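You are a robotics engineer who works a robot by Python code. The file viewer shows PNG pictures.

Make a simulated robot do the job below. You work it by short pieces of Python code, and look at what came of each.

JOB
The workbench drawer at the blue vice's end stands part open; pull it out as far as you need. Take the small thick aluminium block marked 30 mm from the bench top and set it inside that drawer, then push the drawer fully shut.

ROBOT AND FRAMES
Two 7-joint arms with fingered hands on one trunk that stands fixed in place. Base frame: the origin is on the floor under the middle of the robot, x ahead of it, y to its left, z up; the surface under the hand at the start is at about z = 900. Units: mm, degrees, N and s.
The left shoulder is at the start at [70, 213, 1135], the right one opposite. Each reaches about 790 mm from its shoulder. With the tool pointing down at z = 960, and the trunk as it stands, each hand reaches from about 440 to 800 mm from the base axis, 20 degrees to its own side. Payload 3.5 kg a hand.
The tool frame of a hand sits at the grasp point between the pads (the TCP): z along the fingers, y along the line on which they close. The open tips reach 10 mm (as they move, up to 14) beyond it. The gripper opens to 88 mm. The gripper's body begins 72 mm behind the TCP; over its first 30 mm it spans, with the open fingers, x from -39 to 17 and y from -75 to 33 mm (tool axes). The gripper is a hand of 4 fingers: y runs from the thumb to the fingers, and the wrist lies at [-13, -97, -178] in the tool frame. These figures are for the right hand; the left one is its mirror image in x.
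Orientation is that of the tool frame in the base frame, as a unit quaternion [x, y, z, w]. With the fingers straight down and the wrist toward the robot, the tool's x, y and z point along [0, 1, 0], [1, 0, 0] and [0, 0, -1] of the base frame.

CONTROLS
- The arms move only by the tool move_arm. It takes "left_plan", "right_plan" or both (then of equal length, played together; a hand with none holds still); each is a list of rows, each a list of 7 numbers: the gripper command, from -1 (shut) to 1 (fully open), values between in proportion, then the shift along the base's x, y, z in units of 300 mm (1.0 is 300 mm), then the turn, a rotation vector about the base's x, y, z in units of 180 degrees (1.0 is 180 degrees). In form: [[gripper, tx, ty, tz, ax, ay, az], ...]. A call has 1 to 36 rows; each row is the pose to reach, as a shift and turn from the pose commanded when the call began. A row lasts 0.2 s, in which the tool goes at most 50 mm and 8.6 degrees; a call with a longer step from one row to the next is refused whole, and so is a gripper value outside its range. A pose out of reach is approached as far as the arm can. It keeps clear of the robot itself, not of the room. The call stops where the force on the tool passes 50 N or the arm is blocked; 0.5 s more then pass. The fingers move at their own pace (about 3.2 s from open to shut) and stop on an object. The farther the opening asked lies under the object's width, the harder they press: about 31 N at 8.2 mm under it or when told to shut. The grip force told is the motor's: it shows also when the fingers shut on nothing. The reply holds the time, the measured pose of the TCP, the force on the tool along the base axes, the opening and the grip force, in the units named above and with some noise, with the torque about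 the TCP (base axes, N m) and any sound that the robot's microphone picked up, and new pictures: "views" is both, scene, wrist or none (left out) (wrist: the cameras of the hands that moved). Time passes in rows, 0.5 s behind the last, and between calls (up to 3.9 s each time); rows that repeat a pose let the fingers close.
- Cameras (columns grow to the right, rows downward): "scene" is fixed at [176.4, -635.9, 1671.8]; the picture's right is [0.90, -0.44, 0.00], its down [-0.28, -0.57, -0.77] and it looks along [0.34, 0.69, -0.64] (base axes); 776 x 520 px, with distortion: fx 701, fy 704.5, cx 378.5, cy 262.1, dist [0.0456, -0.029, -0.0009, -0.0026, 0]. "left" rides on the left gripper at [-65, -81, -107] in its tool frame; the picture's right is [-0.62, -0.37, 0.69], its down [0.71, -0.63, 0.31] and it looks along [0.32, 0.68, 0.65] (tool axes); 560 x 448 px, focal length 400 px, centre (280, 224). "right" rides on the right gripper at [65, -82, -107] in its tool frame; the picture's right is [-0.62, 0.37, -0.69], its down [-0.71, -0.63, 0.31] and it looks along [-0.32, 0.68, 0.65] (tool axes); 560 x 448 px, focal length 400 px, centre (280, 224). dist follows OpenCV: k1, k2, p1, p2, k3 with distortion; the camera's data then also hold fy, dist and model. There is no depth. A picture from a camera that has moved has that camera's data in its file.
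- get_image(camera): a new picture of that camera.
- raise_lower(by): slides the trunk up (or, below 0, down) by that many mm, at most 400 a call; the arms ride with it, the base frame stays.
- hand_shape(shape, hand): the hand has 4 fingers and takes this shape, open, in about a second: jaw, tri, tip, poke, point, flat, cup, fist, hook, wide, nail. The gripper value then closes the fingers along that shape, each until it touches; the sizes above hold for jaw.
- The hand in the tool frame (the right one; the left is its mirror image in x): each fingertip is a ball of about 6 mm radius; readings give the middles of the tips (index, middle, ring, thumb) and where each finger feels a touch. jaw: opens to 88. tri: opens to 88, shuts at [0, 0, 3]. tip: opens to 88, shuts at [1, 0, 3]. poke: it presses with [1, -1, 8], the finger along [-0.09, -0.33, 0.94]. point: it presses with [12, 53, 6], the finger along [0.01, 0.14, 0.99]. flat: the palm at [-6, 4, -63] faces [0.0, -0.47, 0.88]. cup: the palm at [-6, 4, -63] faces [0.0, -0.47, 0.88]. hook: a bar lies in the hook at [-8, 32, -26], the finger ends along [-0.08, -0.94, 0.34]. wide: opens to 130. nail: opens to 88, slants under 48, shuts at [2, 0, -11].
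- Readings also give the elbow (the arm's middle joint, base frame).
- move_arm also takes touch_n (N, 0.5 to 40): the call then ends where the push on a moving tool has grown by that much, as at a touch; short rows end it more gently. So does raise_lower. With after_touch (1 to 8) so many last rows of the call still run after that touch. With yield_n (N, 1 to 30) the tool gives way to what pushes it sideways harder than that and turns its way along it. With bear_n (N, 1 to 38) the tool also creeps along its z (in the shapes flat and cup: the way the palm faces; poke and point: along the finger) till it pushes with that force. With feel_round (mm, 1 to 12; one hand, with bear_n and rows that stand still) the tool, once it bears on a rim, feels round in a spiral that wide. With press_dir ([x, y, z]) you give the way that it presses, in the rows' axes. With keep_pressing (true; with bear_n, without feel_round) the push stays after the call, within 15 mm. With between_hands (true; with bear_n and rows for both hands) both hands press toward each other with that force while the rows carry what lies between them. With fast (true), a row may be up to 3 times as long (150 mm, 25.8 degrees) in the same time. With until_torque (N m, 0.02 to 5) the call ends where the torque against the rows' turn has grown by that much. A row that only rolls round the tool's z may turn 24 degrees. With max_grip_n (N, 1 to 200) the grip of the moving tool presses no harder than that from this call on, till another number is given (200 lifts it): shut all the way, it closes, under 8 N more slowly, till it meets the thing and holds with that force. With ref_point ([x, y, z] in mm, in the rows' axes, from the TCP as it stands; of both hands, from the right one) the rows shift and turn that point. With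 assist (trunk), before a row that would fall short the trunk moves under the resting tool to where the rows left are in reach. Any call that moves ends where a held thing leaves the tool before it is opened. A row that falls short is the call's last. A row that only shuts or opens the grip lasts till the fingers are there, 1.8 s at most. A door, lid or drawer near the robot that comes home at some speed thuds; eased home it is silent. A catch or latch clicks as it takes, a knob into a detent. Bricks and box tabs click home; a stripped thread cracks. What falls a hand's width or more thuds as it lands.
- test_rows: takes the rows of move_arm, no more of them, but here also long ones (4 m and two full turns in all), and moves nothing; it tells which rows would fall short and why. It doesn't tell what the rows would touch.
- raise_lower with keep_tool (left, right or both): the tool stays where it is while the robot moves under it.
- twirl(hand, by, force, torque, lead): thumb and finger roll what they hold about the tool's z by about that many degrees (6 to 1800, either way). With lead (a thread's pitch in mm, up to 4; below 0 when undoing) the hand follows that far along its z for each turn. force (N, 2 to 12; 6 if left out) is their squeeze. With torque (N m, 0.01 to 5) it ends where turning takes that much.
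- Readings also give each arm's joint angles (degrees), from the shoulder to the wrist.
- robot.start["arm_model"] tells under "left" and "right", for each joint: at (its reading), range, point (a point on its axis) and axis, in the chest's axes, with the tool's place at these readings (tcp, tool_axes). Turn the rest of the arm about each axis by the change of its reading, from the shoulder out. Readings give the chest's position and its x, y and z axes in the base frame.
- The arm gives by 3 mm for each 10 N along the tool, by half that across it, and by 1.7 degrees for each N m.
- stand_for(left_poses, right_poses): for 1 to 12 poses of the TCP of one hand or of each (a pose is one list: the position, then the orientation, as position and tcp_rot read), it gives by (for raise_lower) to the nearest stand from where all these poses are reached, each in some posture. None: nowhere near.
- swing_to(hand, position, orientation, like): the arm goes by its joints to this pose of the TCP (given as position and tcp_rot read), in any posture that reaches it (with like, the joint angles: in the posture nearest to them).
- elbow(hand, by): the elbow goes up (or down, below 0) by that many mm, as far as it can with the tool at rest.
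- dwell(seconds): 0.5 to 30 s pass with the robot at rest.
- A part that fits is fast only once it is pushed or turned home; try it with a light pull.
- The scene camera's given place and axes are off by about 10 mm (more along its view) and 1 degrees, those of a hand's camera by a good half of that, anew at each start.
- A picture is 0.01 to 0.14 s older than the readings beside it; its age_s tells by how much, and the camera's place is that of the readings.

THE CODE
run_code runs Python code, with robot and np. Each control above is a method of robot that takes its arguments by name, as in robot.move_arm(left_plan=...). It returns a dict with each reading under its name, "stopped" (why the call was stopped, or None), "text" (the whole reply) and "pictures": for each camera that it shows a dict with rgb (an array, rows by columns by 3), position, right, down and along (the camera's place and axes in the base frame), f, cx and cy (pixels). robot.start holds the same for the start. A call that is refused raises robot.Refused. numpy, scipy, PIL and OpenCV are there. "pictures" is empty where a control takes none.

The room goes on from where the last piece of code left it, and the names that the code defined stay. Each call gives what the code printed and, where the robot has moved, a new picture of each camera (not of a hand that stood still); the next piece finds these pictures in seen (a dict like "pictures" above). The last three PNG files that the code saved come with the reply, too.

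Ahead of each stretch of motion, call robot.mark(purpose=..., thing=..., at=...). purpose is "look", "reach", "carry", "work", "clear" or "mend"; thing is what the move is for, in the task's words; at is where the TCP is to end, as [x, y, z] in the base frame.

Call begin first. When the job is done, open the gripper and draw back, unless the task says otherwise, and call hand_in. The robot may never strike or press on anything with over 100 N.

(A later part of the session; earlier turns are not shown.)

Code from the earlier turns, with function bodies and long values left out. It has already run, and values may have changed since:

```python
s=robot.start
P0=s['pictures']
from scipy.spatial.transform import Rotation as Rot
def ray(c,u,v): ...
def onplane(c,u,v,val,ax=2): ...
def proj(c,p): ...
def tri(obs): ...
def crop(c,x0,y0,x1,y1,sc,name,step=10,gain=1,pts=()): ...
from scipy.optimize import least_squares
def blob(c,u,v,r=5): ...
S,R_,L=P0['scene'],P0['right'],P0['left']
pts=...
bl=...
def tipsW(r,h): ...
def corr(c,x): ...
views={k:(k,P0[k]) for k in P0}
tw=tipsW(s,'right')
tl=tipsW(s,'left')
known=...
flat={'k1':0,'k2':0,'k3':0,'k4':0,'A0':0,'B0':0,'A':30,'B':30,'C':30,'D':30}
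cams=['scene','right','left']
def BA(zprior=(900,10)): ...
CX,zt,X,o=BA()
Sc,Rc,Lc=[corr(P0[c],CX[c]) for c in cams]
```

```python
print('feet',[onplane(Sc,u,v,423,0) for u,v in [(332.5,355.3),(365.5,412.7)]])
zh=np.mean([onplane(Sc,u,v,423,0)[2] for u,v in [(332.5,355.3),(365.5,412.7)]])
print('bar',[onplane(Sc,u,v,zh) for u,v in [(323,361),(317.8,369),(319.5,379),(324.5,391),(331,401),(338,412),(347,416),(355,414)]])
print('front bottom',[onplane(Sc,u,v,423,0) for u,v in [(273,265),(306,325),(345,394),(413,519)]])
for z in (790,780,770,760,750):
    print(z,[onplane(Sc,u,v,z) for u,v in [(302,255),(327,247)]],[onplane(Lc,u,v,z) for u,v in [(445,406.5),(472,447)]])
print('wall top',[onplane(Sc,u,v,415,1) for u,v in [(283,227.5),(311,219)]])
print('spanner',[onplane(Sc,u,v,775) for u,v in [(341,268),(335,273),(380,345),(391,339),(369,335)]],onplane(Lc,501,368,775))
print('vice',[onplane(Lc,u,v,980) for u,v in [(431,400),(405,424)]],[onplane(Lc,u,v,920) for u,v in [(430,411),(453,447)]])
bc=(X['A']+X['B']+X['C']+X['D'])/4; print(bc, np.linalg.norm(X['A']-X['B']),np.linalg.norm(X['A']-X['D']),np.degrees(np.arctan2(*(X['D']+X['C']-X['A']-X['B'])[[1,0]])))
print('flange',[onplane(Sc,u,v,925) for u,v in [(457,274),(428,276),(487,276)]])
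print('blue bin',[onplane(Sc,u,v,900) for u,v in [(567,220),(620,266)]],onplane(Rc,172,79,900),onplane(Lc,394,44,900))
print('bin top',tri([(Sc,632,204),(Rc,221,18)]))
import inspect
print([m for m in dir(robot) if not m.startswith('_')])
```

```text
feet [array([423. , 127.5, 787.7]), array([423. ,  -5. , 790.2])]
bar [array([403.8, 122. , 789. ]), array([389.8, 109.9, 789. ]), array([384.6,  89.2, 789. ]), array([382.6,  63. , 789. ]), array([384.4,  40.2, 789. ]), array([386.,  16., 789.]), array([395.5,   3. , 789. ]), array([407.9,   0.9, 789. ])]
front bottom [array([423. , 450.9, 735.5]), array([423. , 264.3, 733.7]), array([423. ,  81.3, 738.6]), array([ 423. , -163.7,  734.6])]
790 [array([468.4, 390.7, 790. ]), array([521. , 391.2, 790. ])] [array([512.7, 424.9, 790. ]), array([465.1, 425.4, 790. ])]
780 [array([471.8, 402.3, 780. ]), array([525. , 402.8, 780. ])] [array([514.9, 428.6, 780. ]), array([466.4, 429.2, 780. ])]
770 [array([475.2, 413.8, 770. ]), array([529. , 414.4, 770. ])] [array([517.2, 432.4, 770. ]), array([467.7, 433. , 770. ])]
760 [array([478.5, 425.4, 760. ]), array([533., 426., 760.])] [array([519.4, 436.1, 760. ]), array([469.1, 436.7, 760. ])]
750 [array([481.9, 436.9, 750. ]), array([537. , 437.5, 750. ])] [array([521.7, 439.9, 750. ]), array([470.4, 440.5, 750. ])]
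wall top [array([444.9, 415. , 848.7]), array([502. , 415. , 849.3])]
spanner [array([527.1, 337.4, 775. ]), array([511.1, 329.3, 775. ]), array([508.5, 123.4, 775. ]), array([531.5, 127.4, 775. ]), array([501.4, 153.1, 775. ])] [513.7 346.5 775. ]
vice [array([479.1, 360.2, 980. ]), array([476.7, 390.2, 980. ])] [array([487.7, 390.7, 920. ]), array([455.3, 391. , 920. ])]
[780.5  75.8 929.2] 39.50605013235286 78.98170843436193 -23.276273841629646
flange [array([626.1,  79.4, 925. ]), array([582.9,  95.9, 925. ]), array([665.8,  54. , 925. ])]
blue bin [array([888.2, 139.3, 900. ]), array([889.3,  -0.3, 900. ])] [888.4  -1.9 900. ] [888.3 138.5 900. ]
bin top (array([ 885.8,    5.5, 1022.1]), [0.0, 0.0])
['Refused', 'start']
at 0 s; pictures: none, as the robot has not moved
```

```python
crop(Sc,0,150,400,520,3,'a.png',step=50,pts=[(x,y,790) for x in (150,200,250,300) for y in (-200,-100,0,100,200)])
R0=Rot.from_matrix(np.array([[0,1,0],[1,0,0],[0,0,-1]],float).T)
def ori(yaw=0,pitch=0,roll=0):
    # pitch>0: fingers lean forward (about tool x); roll about the closing axis, >0: wrist leans to the left
    return Rot.from_euler('z',yaw,degrees=True)*Rot.from_euler('y',-pitch,degrees=True)*Rot.from_euler('x',-roll,degrees=True)*R0
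cur={h:(np.array(s[h+'_position']),Rot.from_quat(s[h+'_tcp_rot'])) for h in('left','right')}
def row(h,g,p,R):
    p0,Rr=cur[h]
    return [float(g),*((np.array(p)-p0)/300),*((R*Rr.inv()).as_rotvec()/np.pi)]
for pitch,roll in [(0,0),(20,0),(20,25),(20,45),(35,45)]:
    R=ori(0,pitch,roll)
    r=robot.test_rows(left_plan=[row('left',0,p,R) for p in [(370,100,900),(383,62,790),(320,62,790),(265,62,790)]])
    print(pitch,roll,R.apply([13,-97,-178]),r['text'] if 'text' in r else r)
R=ori(66.7);R2=ori(90)
r=robot.test_rows(right_plan=[row('right',0,(780,76,990),R),row('right',0,(780,76,914),R),row('right',0,(780,76,990),R),row('right',0,(425,-100,980),R2),row('right',0,(425,-100,760),R2)])
print(r)
```

```text
0 0 [-97.  13. 178.] left hand would fall short: row 1, 4 (row 1: joint 4 at its end (1 is at the shoulder); short by 83.0 mm and 0.0 degrees; another posture of the arm reaches the last pose; with assist the robot looks for a place from which the rows are in reach)
left fingertips at the last pose, as now bent (base frame): [[313.0, 56.0, 789.0], [314.0, 70.0, 788.0], [314.0, 84.0, 791.0], [214.0, 61.0, 790.0]]
20 0 [-152.    13.   134.1] left hand would fall short: row 1, 2, 3, 4 (row 1: joint 4 at its end (1 is at the shoulder); short by 185.0 mm and 10.0 degrees; the last pose is in reach with the trunk moved by 100.0 mm; with assist the robot looks for a place from which the rows are in reach)
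left fingertips at the last pose, as now bent (base frame): [[311.0, 56.0, 806.0], [312.0, 70.0, 805.0], [311.0, 84.0, 808.0], [217.0, 61.0, 773.0]]
20 25 [-144.4   87.   113.3] left hand would fall short: row 1, 2, 3, 4 (row 1: joint 4 at its end (1 is at the shoulder); short by 182.0 mm and 16.0 degrees; another posture of the arm reaches the last pose; with assist the robot looks for a place from which the rows are in reach)
left fingertips at the last pose, as now bent (base frame): [[310.0, 56.0, 808.0], [313.0, 68.0, 802.0], [314.0, 82.0, 799.0], [217.0, 61.0, 773.0]]
20 45 [-131.1  135.1   76.5] left hand would fall short: row 1, 2, 3, 4 (row 1: joint 4 at its end (1 is at the shoulder); short by 165.0 mm and 21.0 degrees; another posture of the arm reaches the last pose; with assist the robot looks for a place from which the rows are in reach)
left fingertips at the last pose, as now bent (base frame): [[309.0, 56.0, 810.0], [314.0, 65.0, 800.0], [316.0, 77.0, 793.0], [217.0, 60.0, 773.0]]
35 45 [-146.4  135.1   39.9] left hand would fall short: row 1, 2, 3, 4 (row 1: joint 4 at its end (1 is at the shoulder); short by 197.0 mm and 29.0 degrees; another posture of the arm reaches the last pose; with assist the robot looks for a place from which the rows are in reach)
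left fingertips at the last pose, as now bent (base frame): [[303.0, 56.0, 821.0], [310.0, 65.0, 812.0], [314.0, 77.0, 806.0], [223.0, 60.0, 761.0]]
{'stopped': None, 'text': 'right hand would fall short: row 1, 2, 3, 4 (row 1: the arm is stretched; short by 129.0 mm and 23.0 degrees; another posture of the arm reaches the last pose; with assist the robot looks for a place from which the rows are in reach)\nright fingertips at the last pose, as now bent (base frame): [[419.0, -51.0, 759.0], [433.0, -50.0, 758.0], [447.0, -50.0, 761.0], [424.0, -150.0, 760.0]]', 'right hand would fall short': 'row 1, 2, 3, 4 (row 1: the arm is stretched; short by 129.0 mm and 23.0 degrees; another posture of the arm reaches the last pose; with assist the robot looks for a place from which the rows are in reach)', 'right fingertips at the last pose, as now bent (base frame)': [[419.0, -51.0, 759.0], [433.0, -50.0, 758.0], [447.0, -50.0, 761.0], [424.0, -150.0, 760.0]], 'pictures': {}}
at 0 s; pictures: scene, a.png
```

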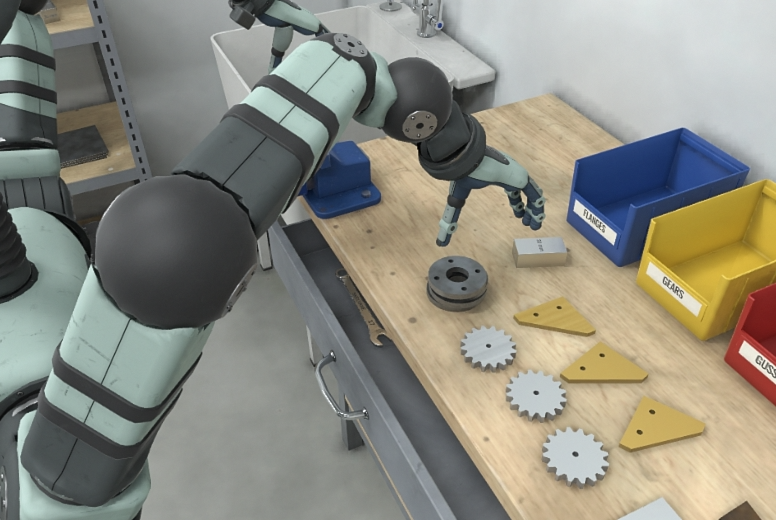

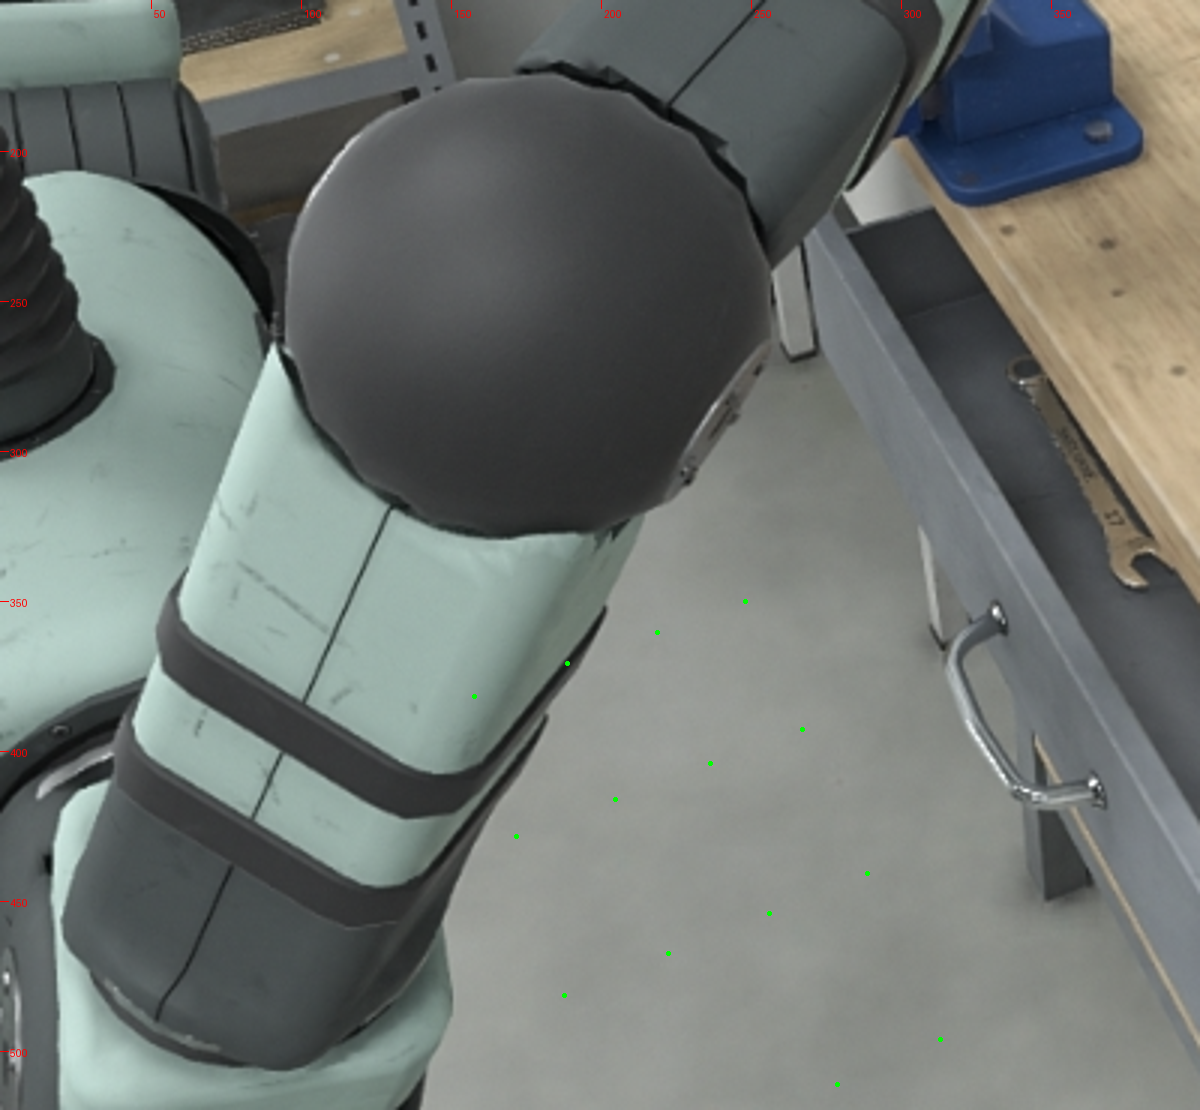

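```python
AM=s['arm_model']
CH=np.array(s['chest position']); CA=np.array(s['chest axes']).T
def rodr(a,t):
    K=np.array([[0,-a[2],a[1]],[a[2],0,-a[0]],[-a[1],a[0],0]]); return np.eye(3)+np.sin(t)*K+(1-np.cos(t))*K@K
def fk(h,q,dz=0,full=False):
    m=AM[h]; Rm=np.eye(3); t=np.zeros(3); J=[];AX=[]
    for i in range(7):
        a=np.array(m['axis'][i]);a=a/np.linalg.norm(a);p=np.array(m['point'][i])
        J.append(CH+[0,0,dz]+CA@(Rm@p+t)); AX.append(CA@Rm@a)
        Ri=rodr(a,np.radians(q[i]-m['at'][i])); t=t+Rm@(p-Ri@p); Rm=Rm@Ri
    p=CH+[0,0,dz]+CA@(Rm@np.array(m['tcp'])+t); Rr=Rot.from_matrix(CA@Rm@np.array(m['tool_axes']).T)
    return (p,Rr,np.array(J),np.array(AX)) if full else (p,Rr)
def ik(h,p,R,q0,dz=0,w=0.01):
    lo,hi=np.array(AM[h]['range']).T; q0=np.clip(q0,lo+1.1,hi-1.1)
    def f(q):
        pp,RR=fk(h,q,dz); return np.r_[pp-p,200*(RR*R.inv()).as_rotvec(),w*(q-q0)]
    o=least_squares(f,q0,bounds=(lo+1,hi-1),max_nfev=60)
    return o.x,np.linalg.norm(o.fun[:6])
qL=np.array(s['left_joint angles']);qR=np.array(s['right_joint angles'])
print(fk('left',qL)[0])
for e in (2,5,10,15,20,30,40,60,100,144):
    q=qL.copy();q[3]=e;J=fk('left',q,full=True)[2]; 
    ds=[]
    for j5 in (-84,-60,-30,0,30,60,84):
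        q[4]=j5;J=fk('left',q,full=True)[2];ds.append(np.linalg.norm(J[5]-J[1]))
    print(e,np.array(ds))
def pose(p,R): return [*map(float,p),*map(float,R.as_quat())]
for yaw,pitch,roll in [(-23,0,0),(-23,5,0),(-23,10,0),(-23,15,0),(-23,20,0),(66.7,0,30),(66.7,0,40),(66.7,0,50),(66.7,0,60),(50,0,30),(50,5,30),(50,10,30),(-113,0,-60)]:
    R=ori(yaw,pitch,roll);p=np.array([780,76,918.])
    r=robot.stand_for(left_poses=[pose(p,R)])
    print(yaw,pitch,roll,np.linalg.norm(p+R.apply([13,-97,-178])-[70,213,1135]).round(),r.get('by'),r['text'][:100])
```

```text
[ 472.9  292.6 1204.5]
2 [530.1 557.3 581.4 589.9 581.4 557.3 530.1]
5 [531.2 558.4 582.4 591.  582.4 558.4 531.2]
10 [532.2 559.3 583.3 591.8 583.3 559.3 532.2]
15 [532.3 559.2 583.1 591.5 583.1 559.2 532.3]
20 [531.4 558.1 581.7 590.1 581.7 558.1 531.4]
30 [526.6 552.6 575.7 583.9 575.7 552.7 526.6]
40 [517.9 543.1 565.3 573.3 565.4 543.1 518. ]
60 [489.4 511.9 531.9 539.  531.9 511.9 489.4]
100 [391.3 405.6 418.3 422.9 418.3 405.6 391.3]
144 [237.1 237.  237.  237.  237.  237.1 237.1]
-23 0 0 633.0 None by: None
-23 5 0 619.0 None by: None
-23 10 0 606.0 None by: None
-23 15 0 595.0 None by: None
-23 20 0 585.0 None by: None
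66.7 0 30 613.0 None by: None
66.7 0 40 592.0 None by: None
66.7 0 50 576.0 None by: None
66.7 0 60 566.0 -100.0 by: -100.0
50 0 30 594.0 None by: None
50 5 30 589.0 None by: None
50 10 30 586.0 None by: None
-113 0 -60 623.0 None by: None
at 0 s; pictures: scene
```

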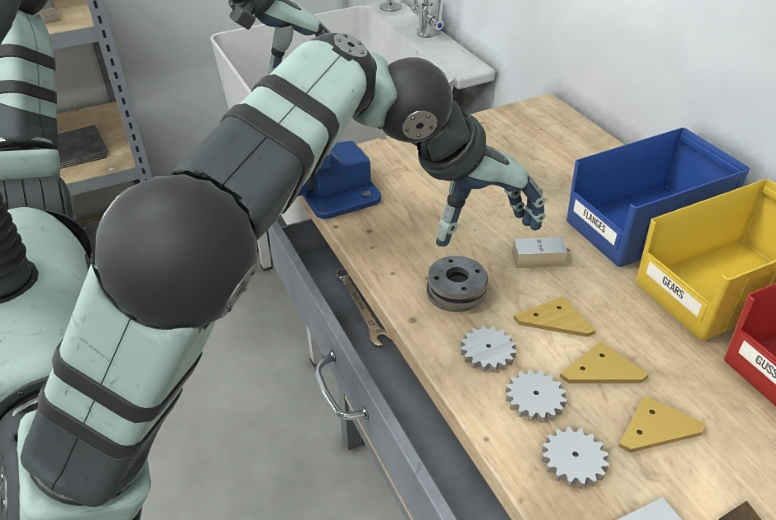

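```python
ub=np.array([np.cos(np.radians(-23.3)),np.sin(np.radians(-23.3)),0])
rng=np.random.default_rng(0)
for off in (0,10,20):
  for yaw,roll in [(66.7,40),(66.7,45),(66.7,50),(66.7,55),(60,40),(60,45),(60,50)]:
    R=ori(yaw,0,roll);p=np.array([780.5,75.8,920.])-off*ub
    r=robot.stand_for(left_poses=[pose(p,R)])
    out=[]
    for dz in (0,-50,-100):
        q,e=ik('left',p,R,np.array([90,0,20,30,10,-20,-40.]),dz); out.append(round(e,1))
    print(off,yaw,roll,r.get('by'),out,q)
for pitch,roll in [(0,0),(10,0),(20,0),(10,-20),(20,-20),(25,-20),(20,-35)]:
    R=ori(0,pitch,roll)
    W=[(400,20,1000),(370,62,850),(383,62,785),(350,62,785),(320,62,785),(300,62,785),(280,62,785),(260,62,785)]
    r=robot.test_rows(right_plan=[row('right',0,p,R) for p in W])
    print(pitch,roll,r['text'].split('\n')[0], robot.stand_for(right_poses=[pose(p,R) for p in W[2:]])['text'])
```

```text
0 66.7 40 None [np.float64(0.4), np.float64(0.0), np.float64(0.0)] [ 94.4 -22.  -22.5   8.7  24.5 -48.6  84.6]
0 66.7 45 None [np.float64(0.0), np.float64(0.0), np.float64(0.0)] [ 94.5 -14.6 104.6   3.7  40.4  42.6 -16.2]
0 66.7 50 None [np.float64(0.0), np.float64(0.0), np.float64(0.0)] [ 96.  -17.9  57.4   7.   52.9  11.3  26. ]
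0 66.7 55 -100.0 [np.float64(0.0), np.float64(0.0), np.float64(0.0)] [101.7  -7.8  56.6  33.2  51.7  21.2  41.2]
0 60 40 None [np.float64(0.0), np.float64(0.0), np.float64(0.0)] [ 98.9 -20.    5.7  13.9  39.2 -31.7  56.3]
0 60 45 None [np.float64(0.0), np.float64(0.0), np.float64(0.0)] [ 97.4 -16.4  52.8   8.   51.9   1.6  21.6]
0 60 50 -100.0 [np.float64(0.0), np.float64(0.0), np.float64(0.0)] [103.6  -4.9  56.   35.6  48.9  14.9  33.9]
10 66.7 40 None [np.float64(0.0), np.float64(0.0), np.float64(2.4)] [102.1 -22.    2.7  20.8  41.9 -32.1  64.6]
10 66.7 45 None [np.float64(0.0), np.float64(0.0), np.float64(0.0)] [ 96.5 -16.3  83.8   4.   52.5  28.3   3.7]
10 66.7 50 -100.0 [np.float64(0.0), np.float64(0.0), np.float64(0.0)] [103.3  -9.4  53.9  31.4  55.5  14.8  40.4]
10 66.7 55 -100.0 [np.float64(0.0), np.float64(0.0), np.float64(0.0)] [103.9  -4.7  56.8  41.3  53.2  23.6  45. ]
10 60 40 None [np.float64(0.0), np.float64(0.0), np.float64(0.0)] [ 99.5 -18.3  29.4  12.1  51.6 -17.2  36.1]
10 60 45 -100.0 [np.float64(0.0), np.float64(0.0), np.float64(0.0)] [104.8  -7.1  53.5  32.8  52.9   8.9  32.4]
10 60 50 -100.0 [np.float64(0.0), np.float64(0.0), np.float64(0.0)] [105.8  -1.9  55.9  43.4  49.9  17.3  37.3]
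20 66.7 40 None [np.float64(0.0), np.float64(0.0), np.float64(0.0)] [ 99.6 -21.5  15.9  13.7  52.9 -25.4  49.6]
20 66.7 45 -100.0 [np.float64(0.0), np.float64(0.0), np.float64(0.0)] [103.8 -11.6  51.8  27.5  59.    8.6  37.4]
20 66.7 50 -100.0 [np.float64(0.0), np.float64(0.0), np.float64(0.0)] [105.9  -6.2  53.8  40.3  56.6  17.   44.8]
20 66.7 55 -100.0 [np.float64(0.0), np.float64(0.0), np.float64(0.0)] [105.8  -2.3  56.5  47.7  54.5  25.3  48.3]
20 60 40 -100.0 [np.float64(0.0), np.float64(0.0), np.float64(0.0)] [104.8 -10.   51.5  27.4  56.7   2.9  28.8]
20 60 45 -100.0 [np.float64(0.0), np.float64(0.0), np.float64(0.0)] [107.5  -3.9  53.3  41.6  53.5  11.3  36.5]
20 60 50 -100.0 [np.float64(0.0), np.float64(0.0), np.float64(0.0)] [107.7   0.5  55.6  49.7  50.7  19.1  40.2]
0 0 right hand would fall short: row 5, 6, 7, 8 (row 5: joint 2, 5 at its end (1 is at the shoulder); short by 17.0 mm and 0.0 degrees; the last pose is in reach with the trunk moved by 50.0 mm; with assist the robot looks for a place from which the rows are in reach) by: 100.0
10 0 right hand would fall short: row 2, 3, 4, 5, 6, 7, 8 (row 2: the arm would meet the robot's body; short by 69.0 mm and 0.0 degrees; the last pose is in reach with the trunk moved by 50.0 mm; with assist the robot looks for a place from which the rows are in reach) by: 100.0
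20 0 right hand would fall short: row 1, 2, 3, 4, 5, 6, 7, 8 (row 1: the arm would meet the robot's body; short by 6.0 mm and 0.0 degrees; the last pose is in reach with the trunk moved by 100.0 mm; with assist the robot looks for a place from which the rows are in reach) by: 100.0
10 -20 right hand would fall short: row 5, 6, 7, 8 (row 5: joint 2, 5 at its end (1 is at the shoulder); short by 32.0 mm and 0.0 degrees; another posture of the arm reaches the last pose; with assist the robot looks for a place from which the rows are in reach) by: 0.0
20 -20 right hand would fall short: row 2, 3, 4, 5, 6, 7, 8 (row 2: the arm would meet the robot's body; short by 108.0 mm and 0.0 degrees; another posture of the arm reaches the last pose; with assist the robot looks for a place from which the rows are in reach) by: 0.0
25 -20 right hand would fall short: row 2, 3, 4, 5, 6, 7, 8 (row 2: the arm would meet the robot's body; short by 147.0 mm and 0.0 degrees; the last pose is in reach with the trunk moved by 50.0 mm; with assist the robot looks for a place from which the rows are in reach) by: 100.0
20 -35 right hand would fall short: row 1, 2, 3, 4, 5, 6, 7, 8 (row 1: joint 4 at its end (1 is at the shoulder); short by 23.0 mm and 3.0 degrees; another posture of the arm reaches the last pose; with assist the robot looks for a place from which the rows are in reach) by: 0.0
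at 0 s; pictures: scene
```

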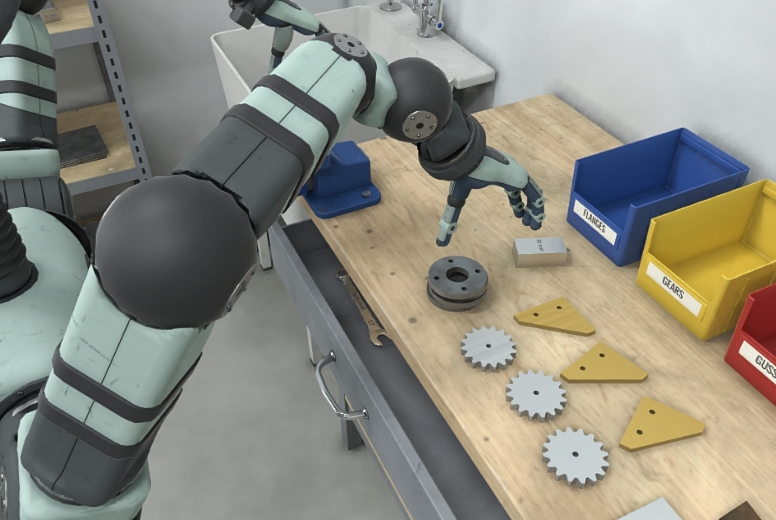

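```python
from scipy.spatial.transform import Slerp
import time
def lin(h,W,ns):
    out=[];p0,Ra=cur[h]
    for (p,R),n in zip(W,ns):
        p=np.array(p,float);sl=Slerp([0,1],Rot.concatenate([Ra,R]))
        for i in range(1,n+1): out.append((p0+(p-p0)*i/n,sl(i/n)))
        p0,Ra=p,R
    return out
def test(h,T):
    r=robot.test_rows(**{h+'_plan':[row(h,0,t[0],t[1]) for t in T]})
    return r['text'].split('\n')[0].replace('with assist the robot looks for a place from which the rows are in reach','').replace('(1 is at the shoulder)','')
t=time.time()
for yaw in (0,20,35):
  for pitch in (0,12,24):
    for roll in (0,-20,-40):
        R=ori(yaw,pitch,roll)
        T=lin('right',[((450,20,1000),R),((375,55,850),R),((383,55,785),R),((263,55,785),R)],[8,4,2,6])
        print(yaw,pitch,roll,test('right',T))
print(time.time()-t)
```

```text
0 0 0 right hand would fall short: row 17, 18, 19, 20 (row 17: joint 2, 5 at its end ; short by 10.0 mm and 0.0 degrees; the last pose is in reach with the trunk moved by 50.0 mm; )
0 0 -20 right hand would fall short: row 19, 20 (row 19: the arm would meet the robot's body; short by 16.0 mm and 0.0 degrees; another posture of the arm reaches the last pose; )
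0 0 -40 every row is in reach
0 12 0 right hand would fall short: row 11, 12, 13, 14, 15, 16, 17, 18, 19, 20 (row 11: the arm would meet the robot's body; short by 8.0 mm and 0.0 degrees; the last pose is in reach with the trunk moved by 50.0 mm; )
0 12 -20 right hand would fall short: row 16, 17, 18, 19, 20 (row 16: joint 2, 5 at its end ; short by 21.0 mm and 0.0 degrees; another posture of the arm reaches the last pose; )
0 12 -40 every row is in reach
0 24 0 right hand would fall short: row 9, 10, 11, 12, 13, 14, 15, 16, 17, 18, 19, 20 (row 9: the arm would meet the robot's body; short by 22.0 mm and 0.0 degrees; the last pose is in reach with the trunk moved by 100.0 mm; )
0 24 -20 right hand would fall short: row 10, 11, 12, 13, 14, 15, 16, 17, 18, 19, 20 (row 10: the arm would meet the robot's body; short by 21.0 mm and 0.0 degrees; the last pose is in reach with the trunk moved by 50.0 mm; )
0 24 -40 every row is in reach
20 0 0 right hand would fall short: row 19, 20 (row 19: the arm would meet the robot's body; short by 4.0 mm and 0.0 degrees; another posture of the arm reaches the last pose; )
20 0 -20 every row is in reach
20 0 -40 every row is in reach
20 12 0 right hand would fall short: row 17, 18, 19, 20 (row 17: joint 2, 5 at its end ; short by 23.0 mm and 0.0 degrees; another posture of the arm reaches the last pose; )
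20 12 -20 every row is in reach
20 12 -40 every row is in reach
20 24 0 right hand would fall short: row 11, 12, 13, 14, 15, 16, 17, 18, 19, 20 (row 11: the arm would meet the robot's body; short by 21.0 mm and 0.0 degrees; another posture of the arm reaches the last pose; )
20 24 -20 every row is in reach
20 24 -40 every row is in reach
35 0 0 every row is in reach
35 0 -20 every row is in reach
35 0 -40 every row is in reach
35 12 0 every row is in reach
35 12 -20 every row is in reach
35 12 -40 every row is in reach
35 24 0 every row is in reach
35 24 -20 every row is in reach
35 24 -40 every row is in reach
2.854426860809326
at 0 s; pictures: scene
```

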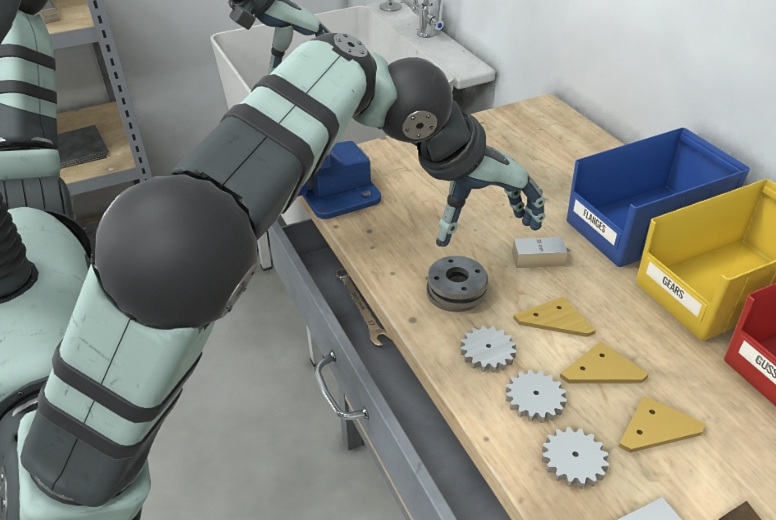

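```python
for off in (5,15):
  for yaw,roll in [(66.7,40),(66.7,45),(66.7,50),(60,40),(60,45),(60,50)]:
    R=ori(yaw,0,roll);p=np.array([780.5,75.8,920.])-off*ub
    R2=ori(-20,0,roll)
    T=lin('left',[((700,110,1020),R),(p+[-10,4,40],R),(p,R),(p+[-20,8,60],R),((430,20,980),R2),((425,20,765),R2)],[10,2,2,2,10,6])
    print(off,yaw,roll,test('left',T))
```

```text
5 66.7 40 every row is in reach
5 66.7 45 every row is in reach
5 66.7 50 every row is in reach
5 60 40 every row is in reach
5 60 45 every row is in reach
5 60 50 every row is in reach
15 66.7 40 every row is in reach
15 66.7 45 every row is in reach
15 66.7 50 every row is in reach
15 60 40 every row is in reach
15 60 45 every row is in reach
15 60 50 every row is in reach
at 0 s; pictures: scene
```

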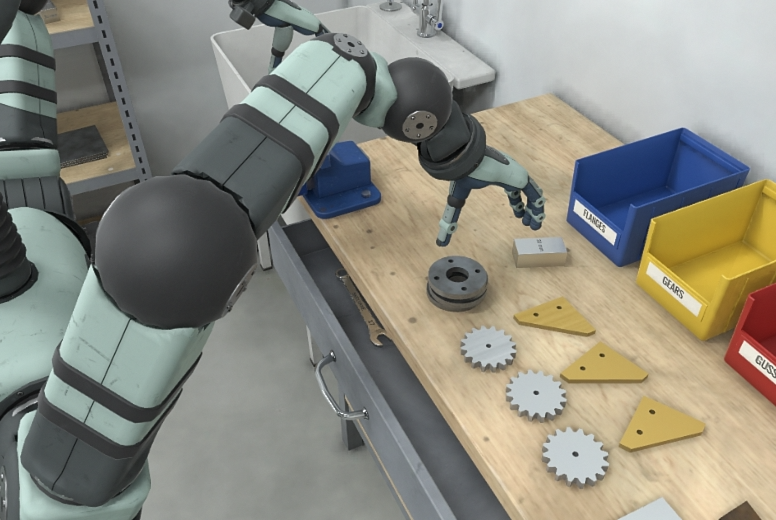

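```python
pR,RR=cur['right']
toT=lambda p: RR.inv().apply(np.array(p)-pR)
def onT(c,u,v,x):
    o,d=ray(c,u,v); o=toT(o); d=RR.inv().apply(d); return o+d*(x-o[0])/d[0]
for x in (-2,0,3): print('idx scene',[onT(Sc,u,v,x) for u,v in [(519.5,205.8),(515.3,192.5)]])
for x in (12,14,17): print('idx wrist',[onT(Rc,u,v,x) for u,v in [(314.5,196),(347.5,184.5)]])
for x in (-30,-33,-36): print('ring scene',[onT(Sc,u,v,x) for u,v in [(540.5,217),(540,202),(527,183)]])
for x in (-16,-19,-22): print('ring wrist',[onT(Rc,u,v,x) for u,v in [(367,234),(413,228)]])
for x in (-7,-9): print('thumb scene',[onT(Sc,u,v,x) for u,v in [(452.3,227.8)]],onT(Sc,455.5,200,0))
for x in (7,9): print('thumb wrist',[onT(Rc,u,v,x) for u,v in [(227,408)]])
print('wrist',[onT(Sc,u,v,-13) for u,v in [(417,99),(417,57),(452,148),(487,137),(419,160),(500,155),(527,172)]])
crop(Sc,370,40,570,260,5,'a.png',step=20,gain=1.3)
crop(Sc,210,0,350,90,7,'b.png',step=20,gain=1.3)
```

```text
idx scene [array([ -2. ,  43.2, -13.7]), array([ -2. ,  35.3, -33.9])]
idx scene [array([  0. ,  44.8, -11.9]), array([  0. ,  36.9, -32.1])]
idx scene [array([ 3. , 47.2, -9.2]), array([  3. ,  39.2, -29.5])]
idx wrist [array([ 12. ,  43. , -12.3]), array([ 12. ,  39.9, -29.9])]
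idx wrist [array([ 14. ,  38.4, -15.8]), array([ 14. ,  35.4, -32.8])]
idx wrist [array([ 17. ,  31.4, -21.1]), array([ 17. ,  28.6, -37.1])]
ring scene [array([-30. ,  50.9, -14.7]), array([-30. ,  47.1, -35.5]), array([-30. ,  26.7, -65.7])]
ring scene [array([-33. ,  48.4, -17.6]), array([-33. ,  44.5, -38.3]), array([-33. ,  24.3, -68.3])]
ring scene [array([-36. ,  45.8, -20.5]), array([-36. ,  42. , -41.1]), array([-36. ,  21.9, -70.8])]
ring wrist [array([-16. ,  47.4, -18.3]), array([-16. ,  41. , -40.8])]
ring wrist [array([-19. ,  52.1, -15.1]), array([-19. ,  45.5, -38.4])]
ring wrist [array([-22. ,  56.8, -11.9]), array([-22.,  50., -36.])]
thumb scene [array([ -7. , -44.1, -17.9])] [  0.  -37.8 -46.8]
thumb scene [array([ -9. , -45.3, -19.7])] [  0.  -37.8 -46.8]
thumb wrist [array([  7. , -45.3, -16.1])]
thumb wrist [array([  9. , -46.5, -19.2])]
wrist [array([ -13. ,  -91.2, -179.4]), array([ -13. ,  -91.7, -217.5]), array([ -13. ,  -53.2, -119.8]), array([ -13. ,  -14.9, -121. ]), array([ -13. ,  -88.2, -116.9]), array([-13. ,   2.4, -96.1]), array([-13. ,  38.4, -65.3])]
at 0 s; pictures: a.png, b.png
```

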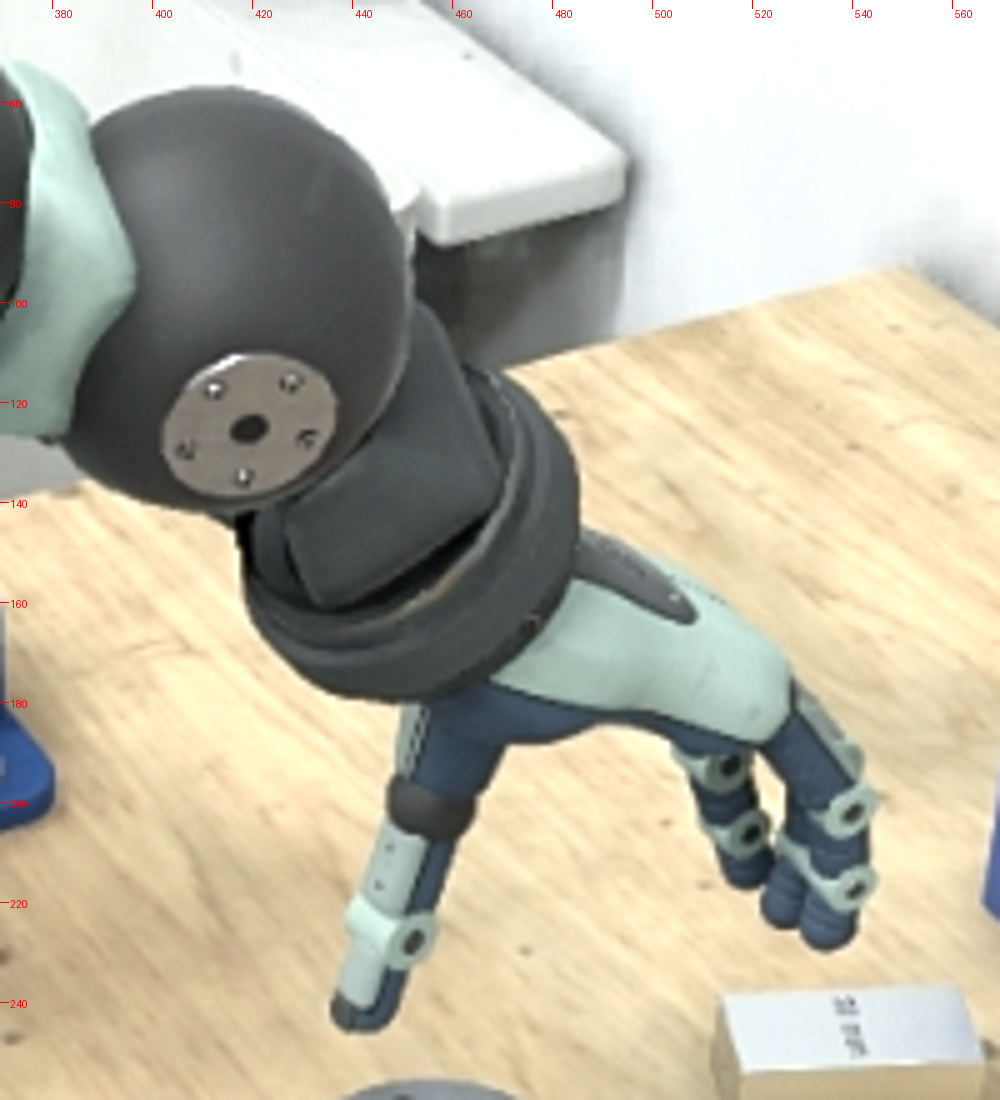

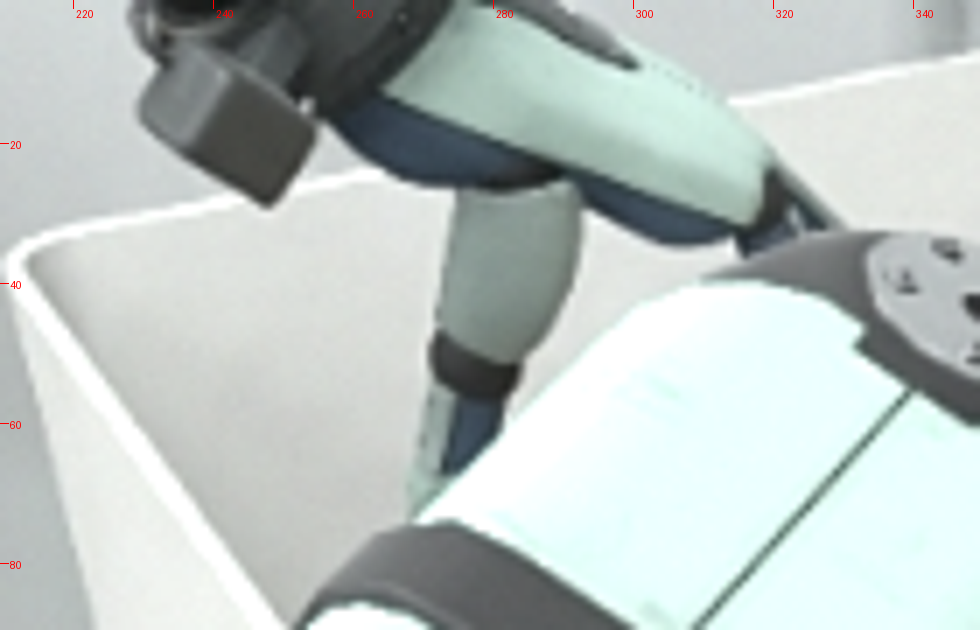

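```python
from scipy.interpolate import PchipInterpolator
def gv(w): return float(np.clip(w/44-1,-1,1))
def smooth(h,W,vmax=40,amax=7,start=None,n=None):
    p0,Ra=start or cur[h]
    Ps=[np.array(p0,float)]+[np.array(w[0],float) for w in W]; Rs=[Ra]+[w[1] for w in W]
    c=np.r_[0,np.cumsum([max(np.linalg.norm(Ps[i+1]-Ps[i])/vmax,np.degrees((Rs[i+1]*Rs[i].inv()).magnitude())/amax,1e-3) for i in range(len(W))])]
    f=PchipInterpolator(c,np.array(Ps)); sl=Slerp(c,Rot.concatenate(Rs))
    u=np.linspace(0,c[-1],400); PP=f(u); RRs=sl(u)
    d=np.r_[0,np.cumsum(np.maximum(np.linalg.norm(np.diff(PP,axis=0),axis=1)/vmax,np.degrees((RRs[1:]*RRs[:-1].inv()).magnitude())/amax))]
    n=n or int(np.ceil(d[-1]+2))
    w=np.minimum(1,np.minimum(np.arange(1,n+1),np.arange(n,0,-1))/3); cw=np.cumsum(w)/w.sum()*d[-1]
    uu=np.clip(np.interp(cw,d,u),0,c[-1])
    return [(f(x),sl(x)) for x in uu]
last={}
def show(r,h):
    print('stopped',r['stopped'],'t',r['clock'])
    for k in ('position','wrist_force','wrist_torque','grip_width','finger_force','fingertips','joint angles','elbow'): print(' ',k,r.get(h+'_'+k))
    print('  chest',r.get('chest position'))
    for k in r:
        if k not in s and k!='pictures': print('  *',k,r[k])
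def go(h,T,g,**kw):
    gs=g if isinstance(g,(list,np.ndarray)) else [g]*len(T)
    r=robot.move_arm(**{h+'_plan':[row(h,gg,p,R) for gg,(p,R) in zip(gs,T)]},**kw)
    cur[h]=(np.array(T[-1][0],float),T[-1][1])
    pm,Rm=np.array(r[h+'_position']),Rot.from_quat(r[h+'_tcp_rot'])
    print('err',pm-cur[h][0],np.degrees((Rm*cur[h][1].inv()).as_rotvec()))
    if r['stopped'] or np.linalg.norm(pm-cur[h][0])>6: cur[h]=(pm,Rm)
    last['r']=r; show(r,h); return r
for yaw,pitch,roll in [(0,20,-28),(0,20,-32),(0,20,-36),(0,20,-40),(5,20,-30),(5,20,-35)]:
    R=ori(yaw,pitch,roll)
    T=lin('right',[((450,0,1010),R),((360,45,850),R),((385,72,783),R),((260,72,783),R),((495,72,783),R)],[8,4,2,8,8])
    print(yaw,pitch,roll,test('right',T))
R=ori(0,20,-36);q=qR.copy()
T=smooth('right',[((450,-20,1020),R),((360,40,850),R)])
print(len(T),test('right',T))
for p,Rr in T+[(np.array([x,72,783.]),R) for x in (385,350,320,290,260,320,385,440,490)]:
    q,e=ik('right',p,Rr,q);J=fk('right',q,full=True)[2];print(p,q,round(e,1),J[3],J[5])
```

```text
0 20 -28 right hand would fall short: row 11, 12, 13, 14, 15, 16, 17, 18, 19, 20, 21, 22, 23, 24, 25, 26, 27 (row 11: the arm would meet the robot's body; short by 34.0 mm and 0.0 degrees; another posture of the arm reaches the last pose; )
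0 20 -32 right hand would fall short: row 11, 12, 13, 14, 15, 16, 17, 18, 19, 20, 21, 22, 23, 24, 25, 26, 27, 28 (row 11: the arm would meet the robot's body; short by 34.0 mm and 0.0 degrees; another posture of the arm reaches the last pose; )
0 20 -36 right hand would fall short: row 11 (row 11: the arm would meet the robot's body; short by 28.0 mm and 0.0 degrees; another posture of the arm reaches the last pose; )
0 20 -40 every row is in reach
5 20 -30 every row is in reach
5 20 -35 every row is in reach
13 every row is in reach
[ 522.4 -115.4 1186.3] [157.1  18.4  49.3  94.4  55.6 -25.5 -14.9] 0.0 [ 198.7 -284.4 1391.6] [ 422.  -134.4 1361.5]
[ 515.1 -102.4 1167.5] [156.2  22.5  51.5 102.1  52.6 -18.8  -8.8] 0.0 [ 199.6 -304.1 1384.8] [ 408.5 -134.7 1337.1]
[ 503.4  -83.5 1138.8] [154.3  27.4  53.3 112.7  48.1  -8.   -1.1] 0.0 [ 203.7 -327.4 1372.7] [ 388.3 -135.3 1297.6]
[ 490.9  -65.7 1109.4] [151.3  30.9  53.7 122.   43.6   4.1   4.8] 0.0 [ 212.2 -343.7 1359. ] [ 368.2 -135.8 1255. ]
[ 477.5  -49.  1079.3] [146.8  33.   53.2 130.   39.   17.7   8.3] 0.0 [ 226.4 -353.7 1342.8] [ 348.5 -136.  1209.5]
[ 463.4  -33.3 1048.6] [140.1  34.3  52.1 136.2  33.2  33.    7.9] 0.0 [ 248.1 -359.8 1319.9] [ 329.3 -135.7 1161.3]
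[ 448.7  -18.8 1017.2] [129.5  36.2  50.9 140.2  22.8  48.3  -1.4] 0.0 [ 275.3 -368.6 1280.2] [ 311.  -133.5 1112.3]
[432.3  -4.7 983.9] [122.2  32.   50.4 141.3  19.4  57.6  -3.9] 0.0 [ 301.2 -349.8 1258.7] [ 294.7 -119.5 1079. ]
[415.2   8.2 950.5] [112.4  30.1  48.5 141.4   6.   66.4 -18.6] 0.0 [ 323.2 -341.5 1218.1] [ 277.5 -106.6 1045.6]
[397.3  19.9 917.1] [131.9 -14.9  24.4 140.3   0.4  75.5  28. ] 0.1 [ 297.3 -125.  1303.5] [ 259.6  -94.7 1012.2]
[378.9  30.5 883.6] [119.1 -10.3  26.9 138.1  -1.   82.7  15.7] 0.0 [ 334.1 -146.8 1251.9] [241.2 -84.2 978.7]
[366.3  37.  861.2] [112.8 -11.9  26.8 136.1  -1.   86.9  13.9] 0.0 [ 343.5 -138.7 1221.5] [228.7 -77.8 956.3]
[360.  40. 850.] [109.8 -13.   26.6 134.9  -0.9  88.8  13.5] 0.0 [ 346.4 -133.5 1206.6] [222.3 -74.8 945.1]
[385.  72. 783.] [ 98.5 -18.9  22.3 117.5  -0.8  83.8  15. ] 0.0 [ 346.4 -106.5 1148.9] [247.3 -42.8 878.1]
[350.  72. 783.] [ 94.8 -18.   24.8 121.4  -0.2  90.5  11.3] 0.0 [ 348.  -109.8 1131.7] [212.3 -42.8 878.1]
[320.  72. 783.] [ 91.2 -18.   26.3 124.1  -0.1  96.3   8.4] 0.0 [ 346.9 -108.8 1114.3] [182.3 -42.8 878.1]
[290.  72. 783.] [ 87.1 -18.8  27.2 126.2  -0.2 102.3   6. ] 0.0 [ 343.2 -104.5 1094.9] [152.3 -42.8 878.1]
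[260.  72. 783.] [ 82.6 -20.2  27.6 127.6  -0.3 108.1   3.9] 0.0 [ 336.5  -97.7 1073.9] [122.3 -42.8 878.1]
[320.  72. 783.] [ 91.3 -18.2  26.1 124.1  -0.8  96.3   8.2] 0.0 [ 346.6 -108.  1114.7] [182.3 -42.8 878.1]
[385.  72. 783.] [ 98.6 -19.   21.7 117.5  -3.2  83.8  13.2] 0.0 [ 346.3 -106.3 1148.9] [247.3 -42.8 878.1]
[440.  72. 783.] [101.9 -20.3  16.6 109.9  -7.2  73.6  16. ] 0.0 [ 343.5 -102.1 1164. ] [302.3 -42.8 878.1]
[490.  72. 783.] [102.4 -20.4  12.5 101.3 -10.3  64.6  17.1] 0.0 [ 343.9 -103.7 1166. ] [352.3 -42.8 878.1]
at 0 s; pictures: scene
```

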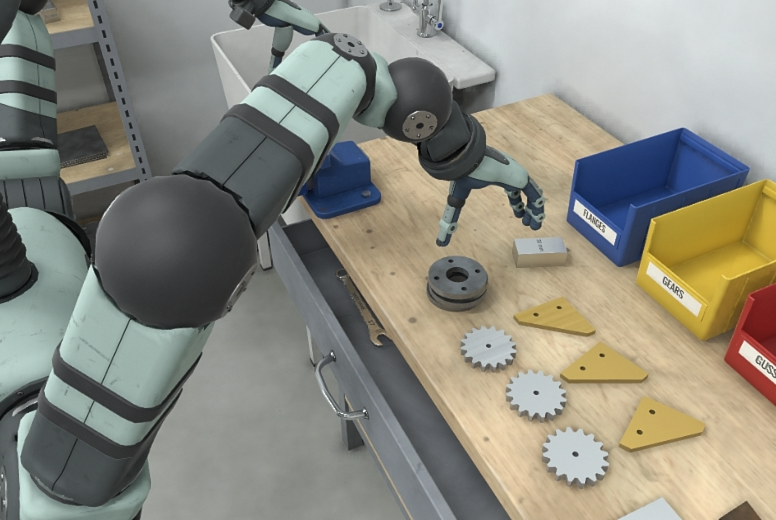

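```python
RH=ori(4,18,-40)
T=smooth('right',[((455,-25,1020),RH),((365,42,850),RH)])
msg=test('right',T+[(np.array([x,70,783.]),RH) for x in (385,350,320,290,255,320,385,440,495)]);print(len(T),msg)
if msg.startswith('every'):
    robot.mark(purpose='reach',thing='drawer handle',at=[384,70,783])
    r=go('right',T,gv(32))
```

```text
14 every row is in reach
err [-1.2 -0.8  0.5] [-0.1  0.1 -0.1]
stopped None t 3.9
  position [363.8, 41.2, 850.5]
  wrist_force [-0.7, 0.6, 0.4]
  wrist_torque [0.01, 0.0, 0.02]
  grip_width 32.5
  finger_force 0.1
  fingertips [[4.8, 21.9, 2.8], [-9.4, 22.6, 2.9], [-23.3, 21.8, 0.7], [-0.1, -23.1, 1.8]]
  joint angles [63.6, 29.3, 50.7, 133.1, -68.0, 54.3, -108.2]
  elbow [301.5, -337.7, 996.6]
  chest [2.7, 0.2, 1135.0]
  * right joints allow a turn about the tool's z of [10.0, -180.0]
at 4 s; pictures: scene, right
```

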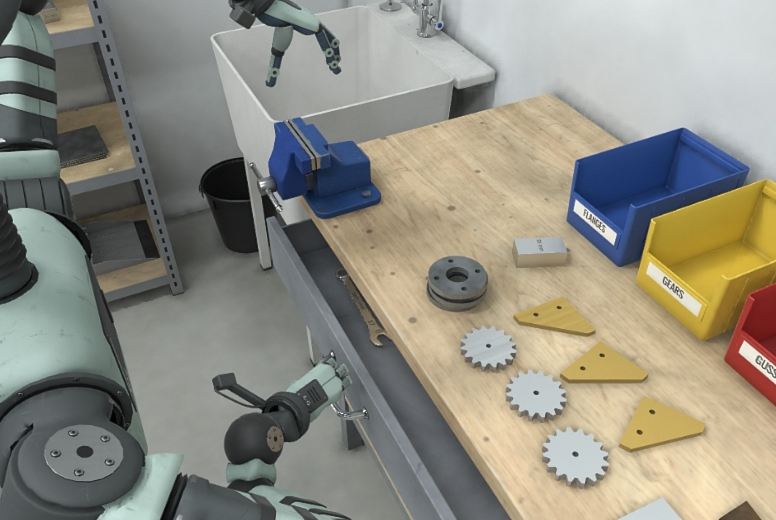

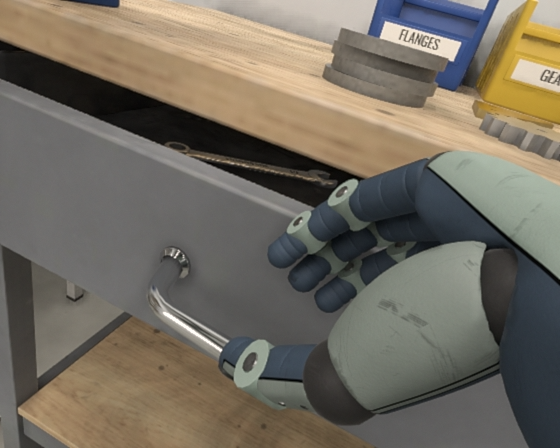

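```python
P1=dict(seen); r1=last['r']
R1=corr(P1['right'],CX['right']); S1=corr(P1['scene'],CX['scene'])
bar=[(423,127.5,789),(403.8,122,789),(389.8,109.9,789),(384.6,89.2,789),(382.6,63,789),(384.4,40,789)]
crop(R1,130,225,290,385,6,'a.png',pts=bar)
crop(S1,290,335,390,435,9,'b.png',pts=tipsW(r1,'right'))
crop(S1,230,0,400,260,4,'c.png',step=20,pts=tipsW(r1,'left'))
print(tri([(Sc,332.5,355.3),(R1,175,263)]))
print([onplane(R1,u,v,423,0) for u,v in [(0,90),(260,201),(0,243),(150,325)]])
```

```text
(array([418.7, 114.7, 802.2]), [0.4, 0.4])
[array([423. , 251.7, 859. ]), array([423. ,  74.9, 857.9]), array([423. , 264.6, 742.2]), array([423. , 128.5, 741.3])]
at 4 s; pictures: a.png, b.png, c.png
```

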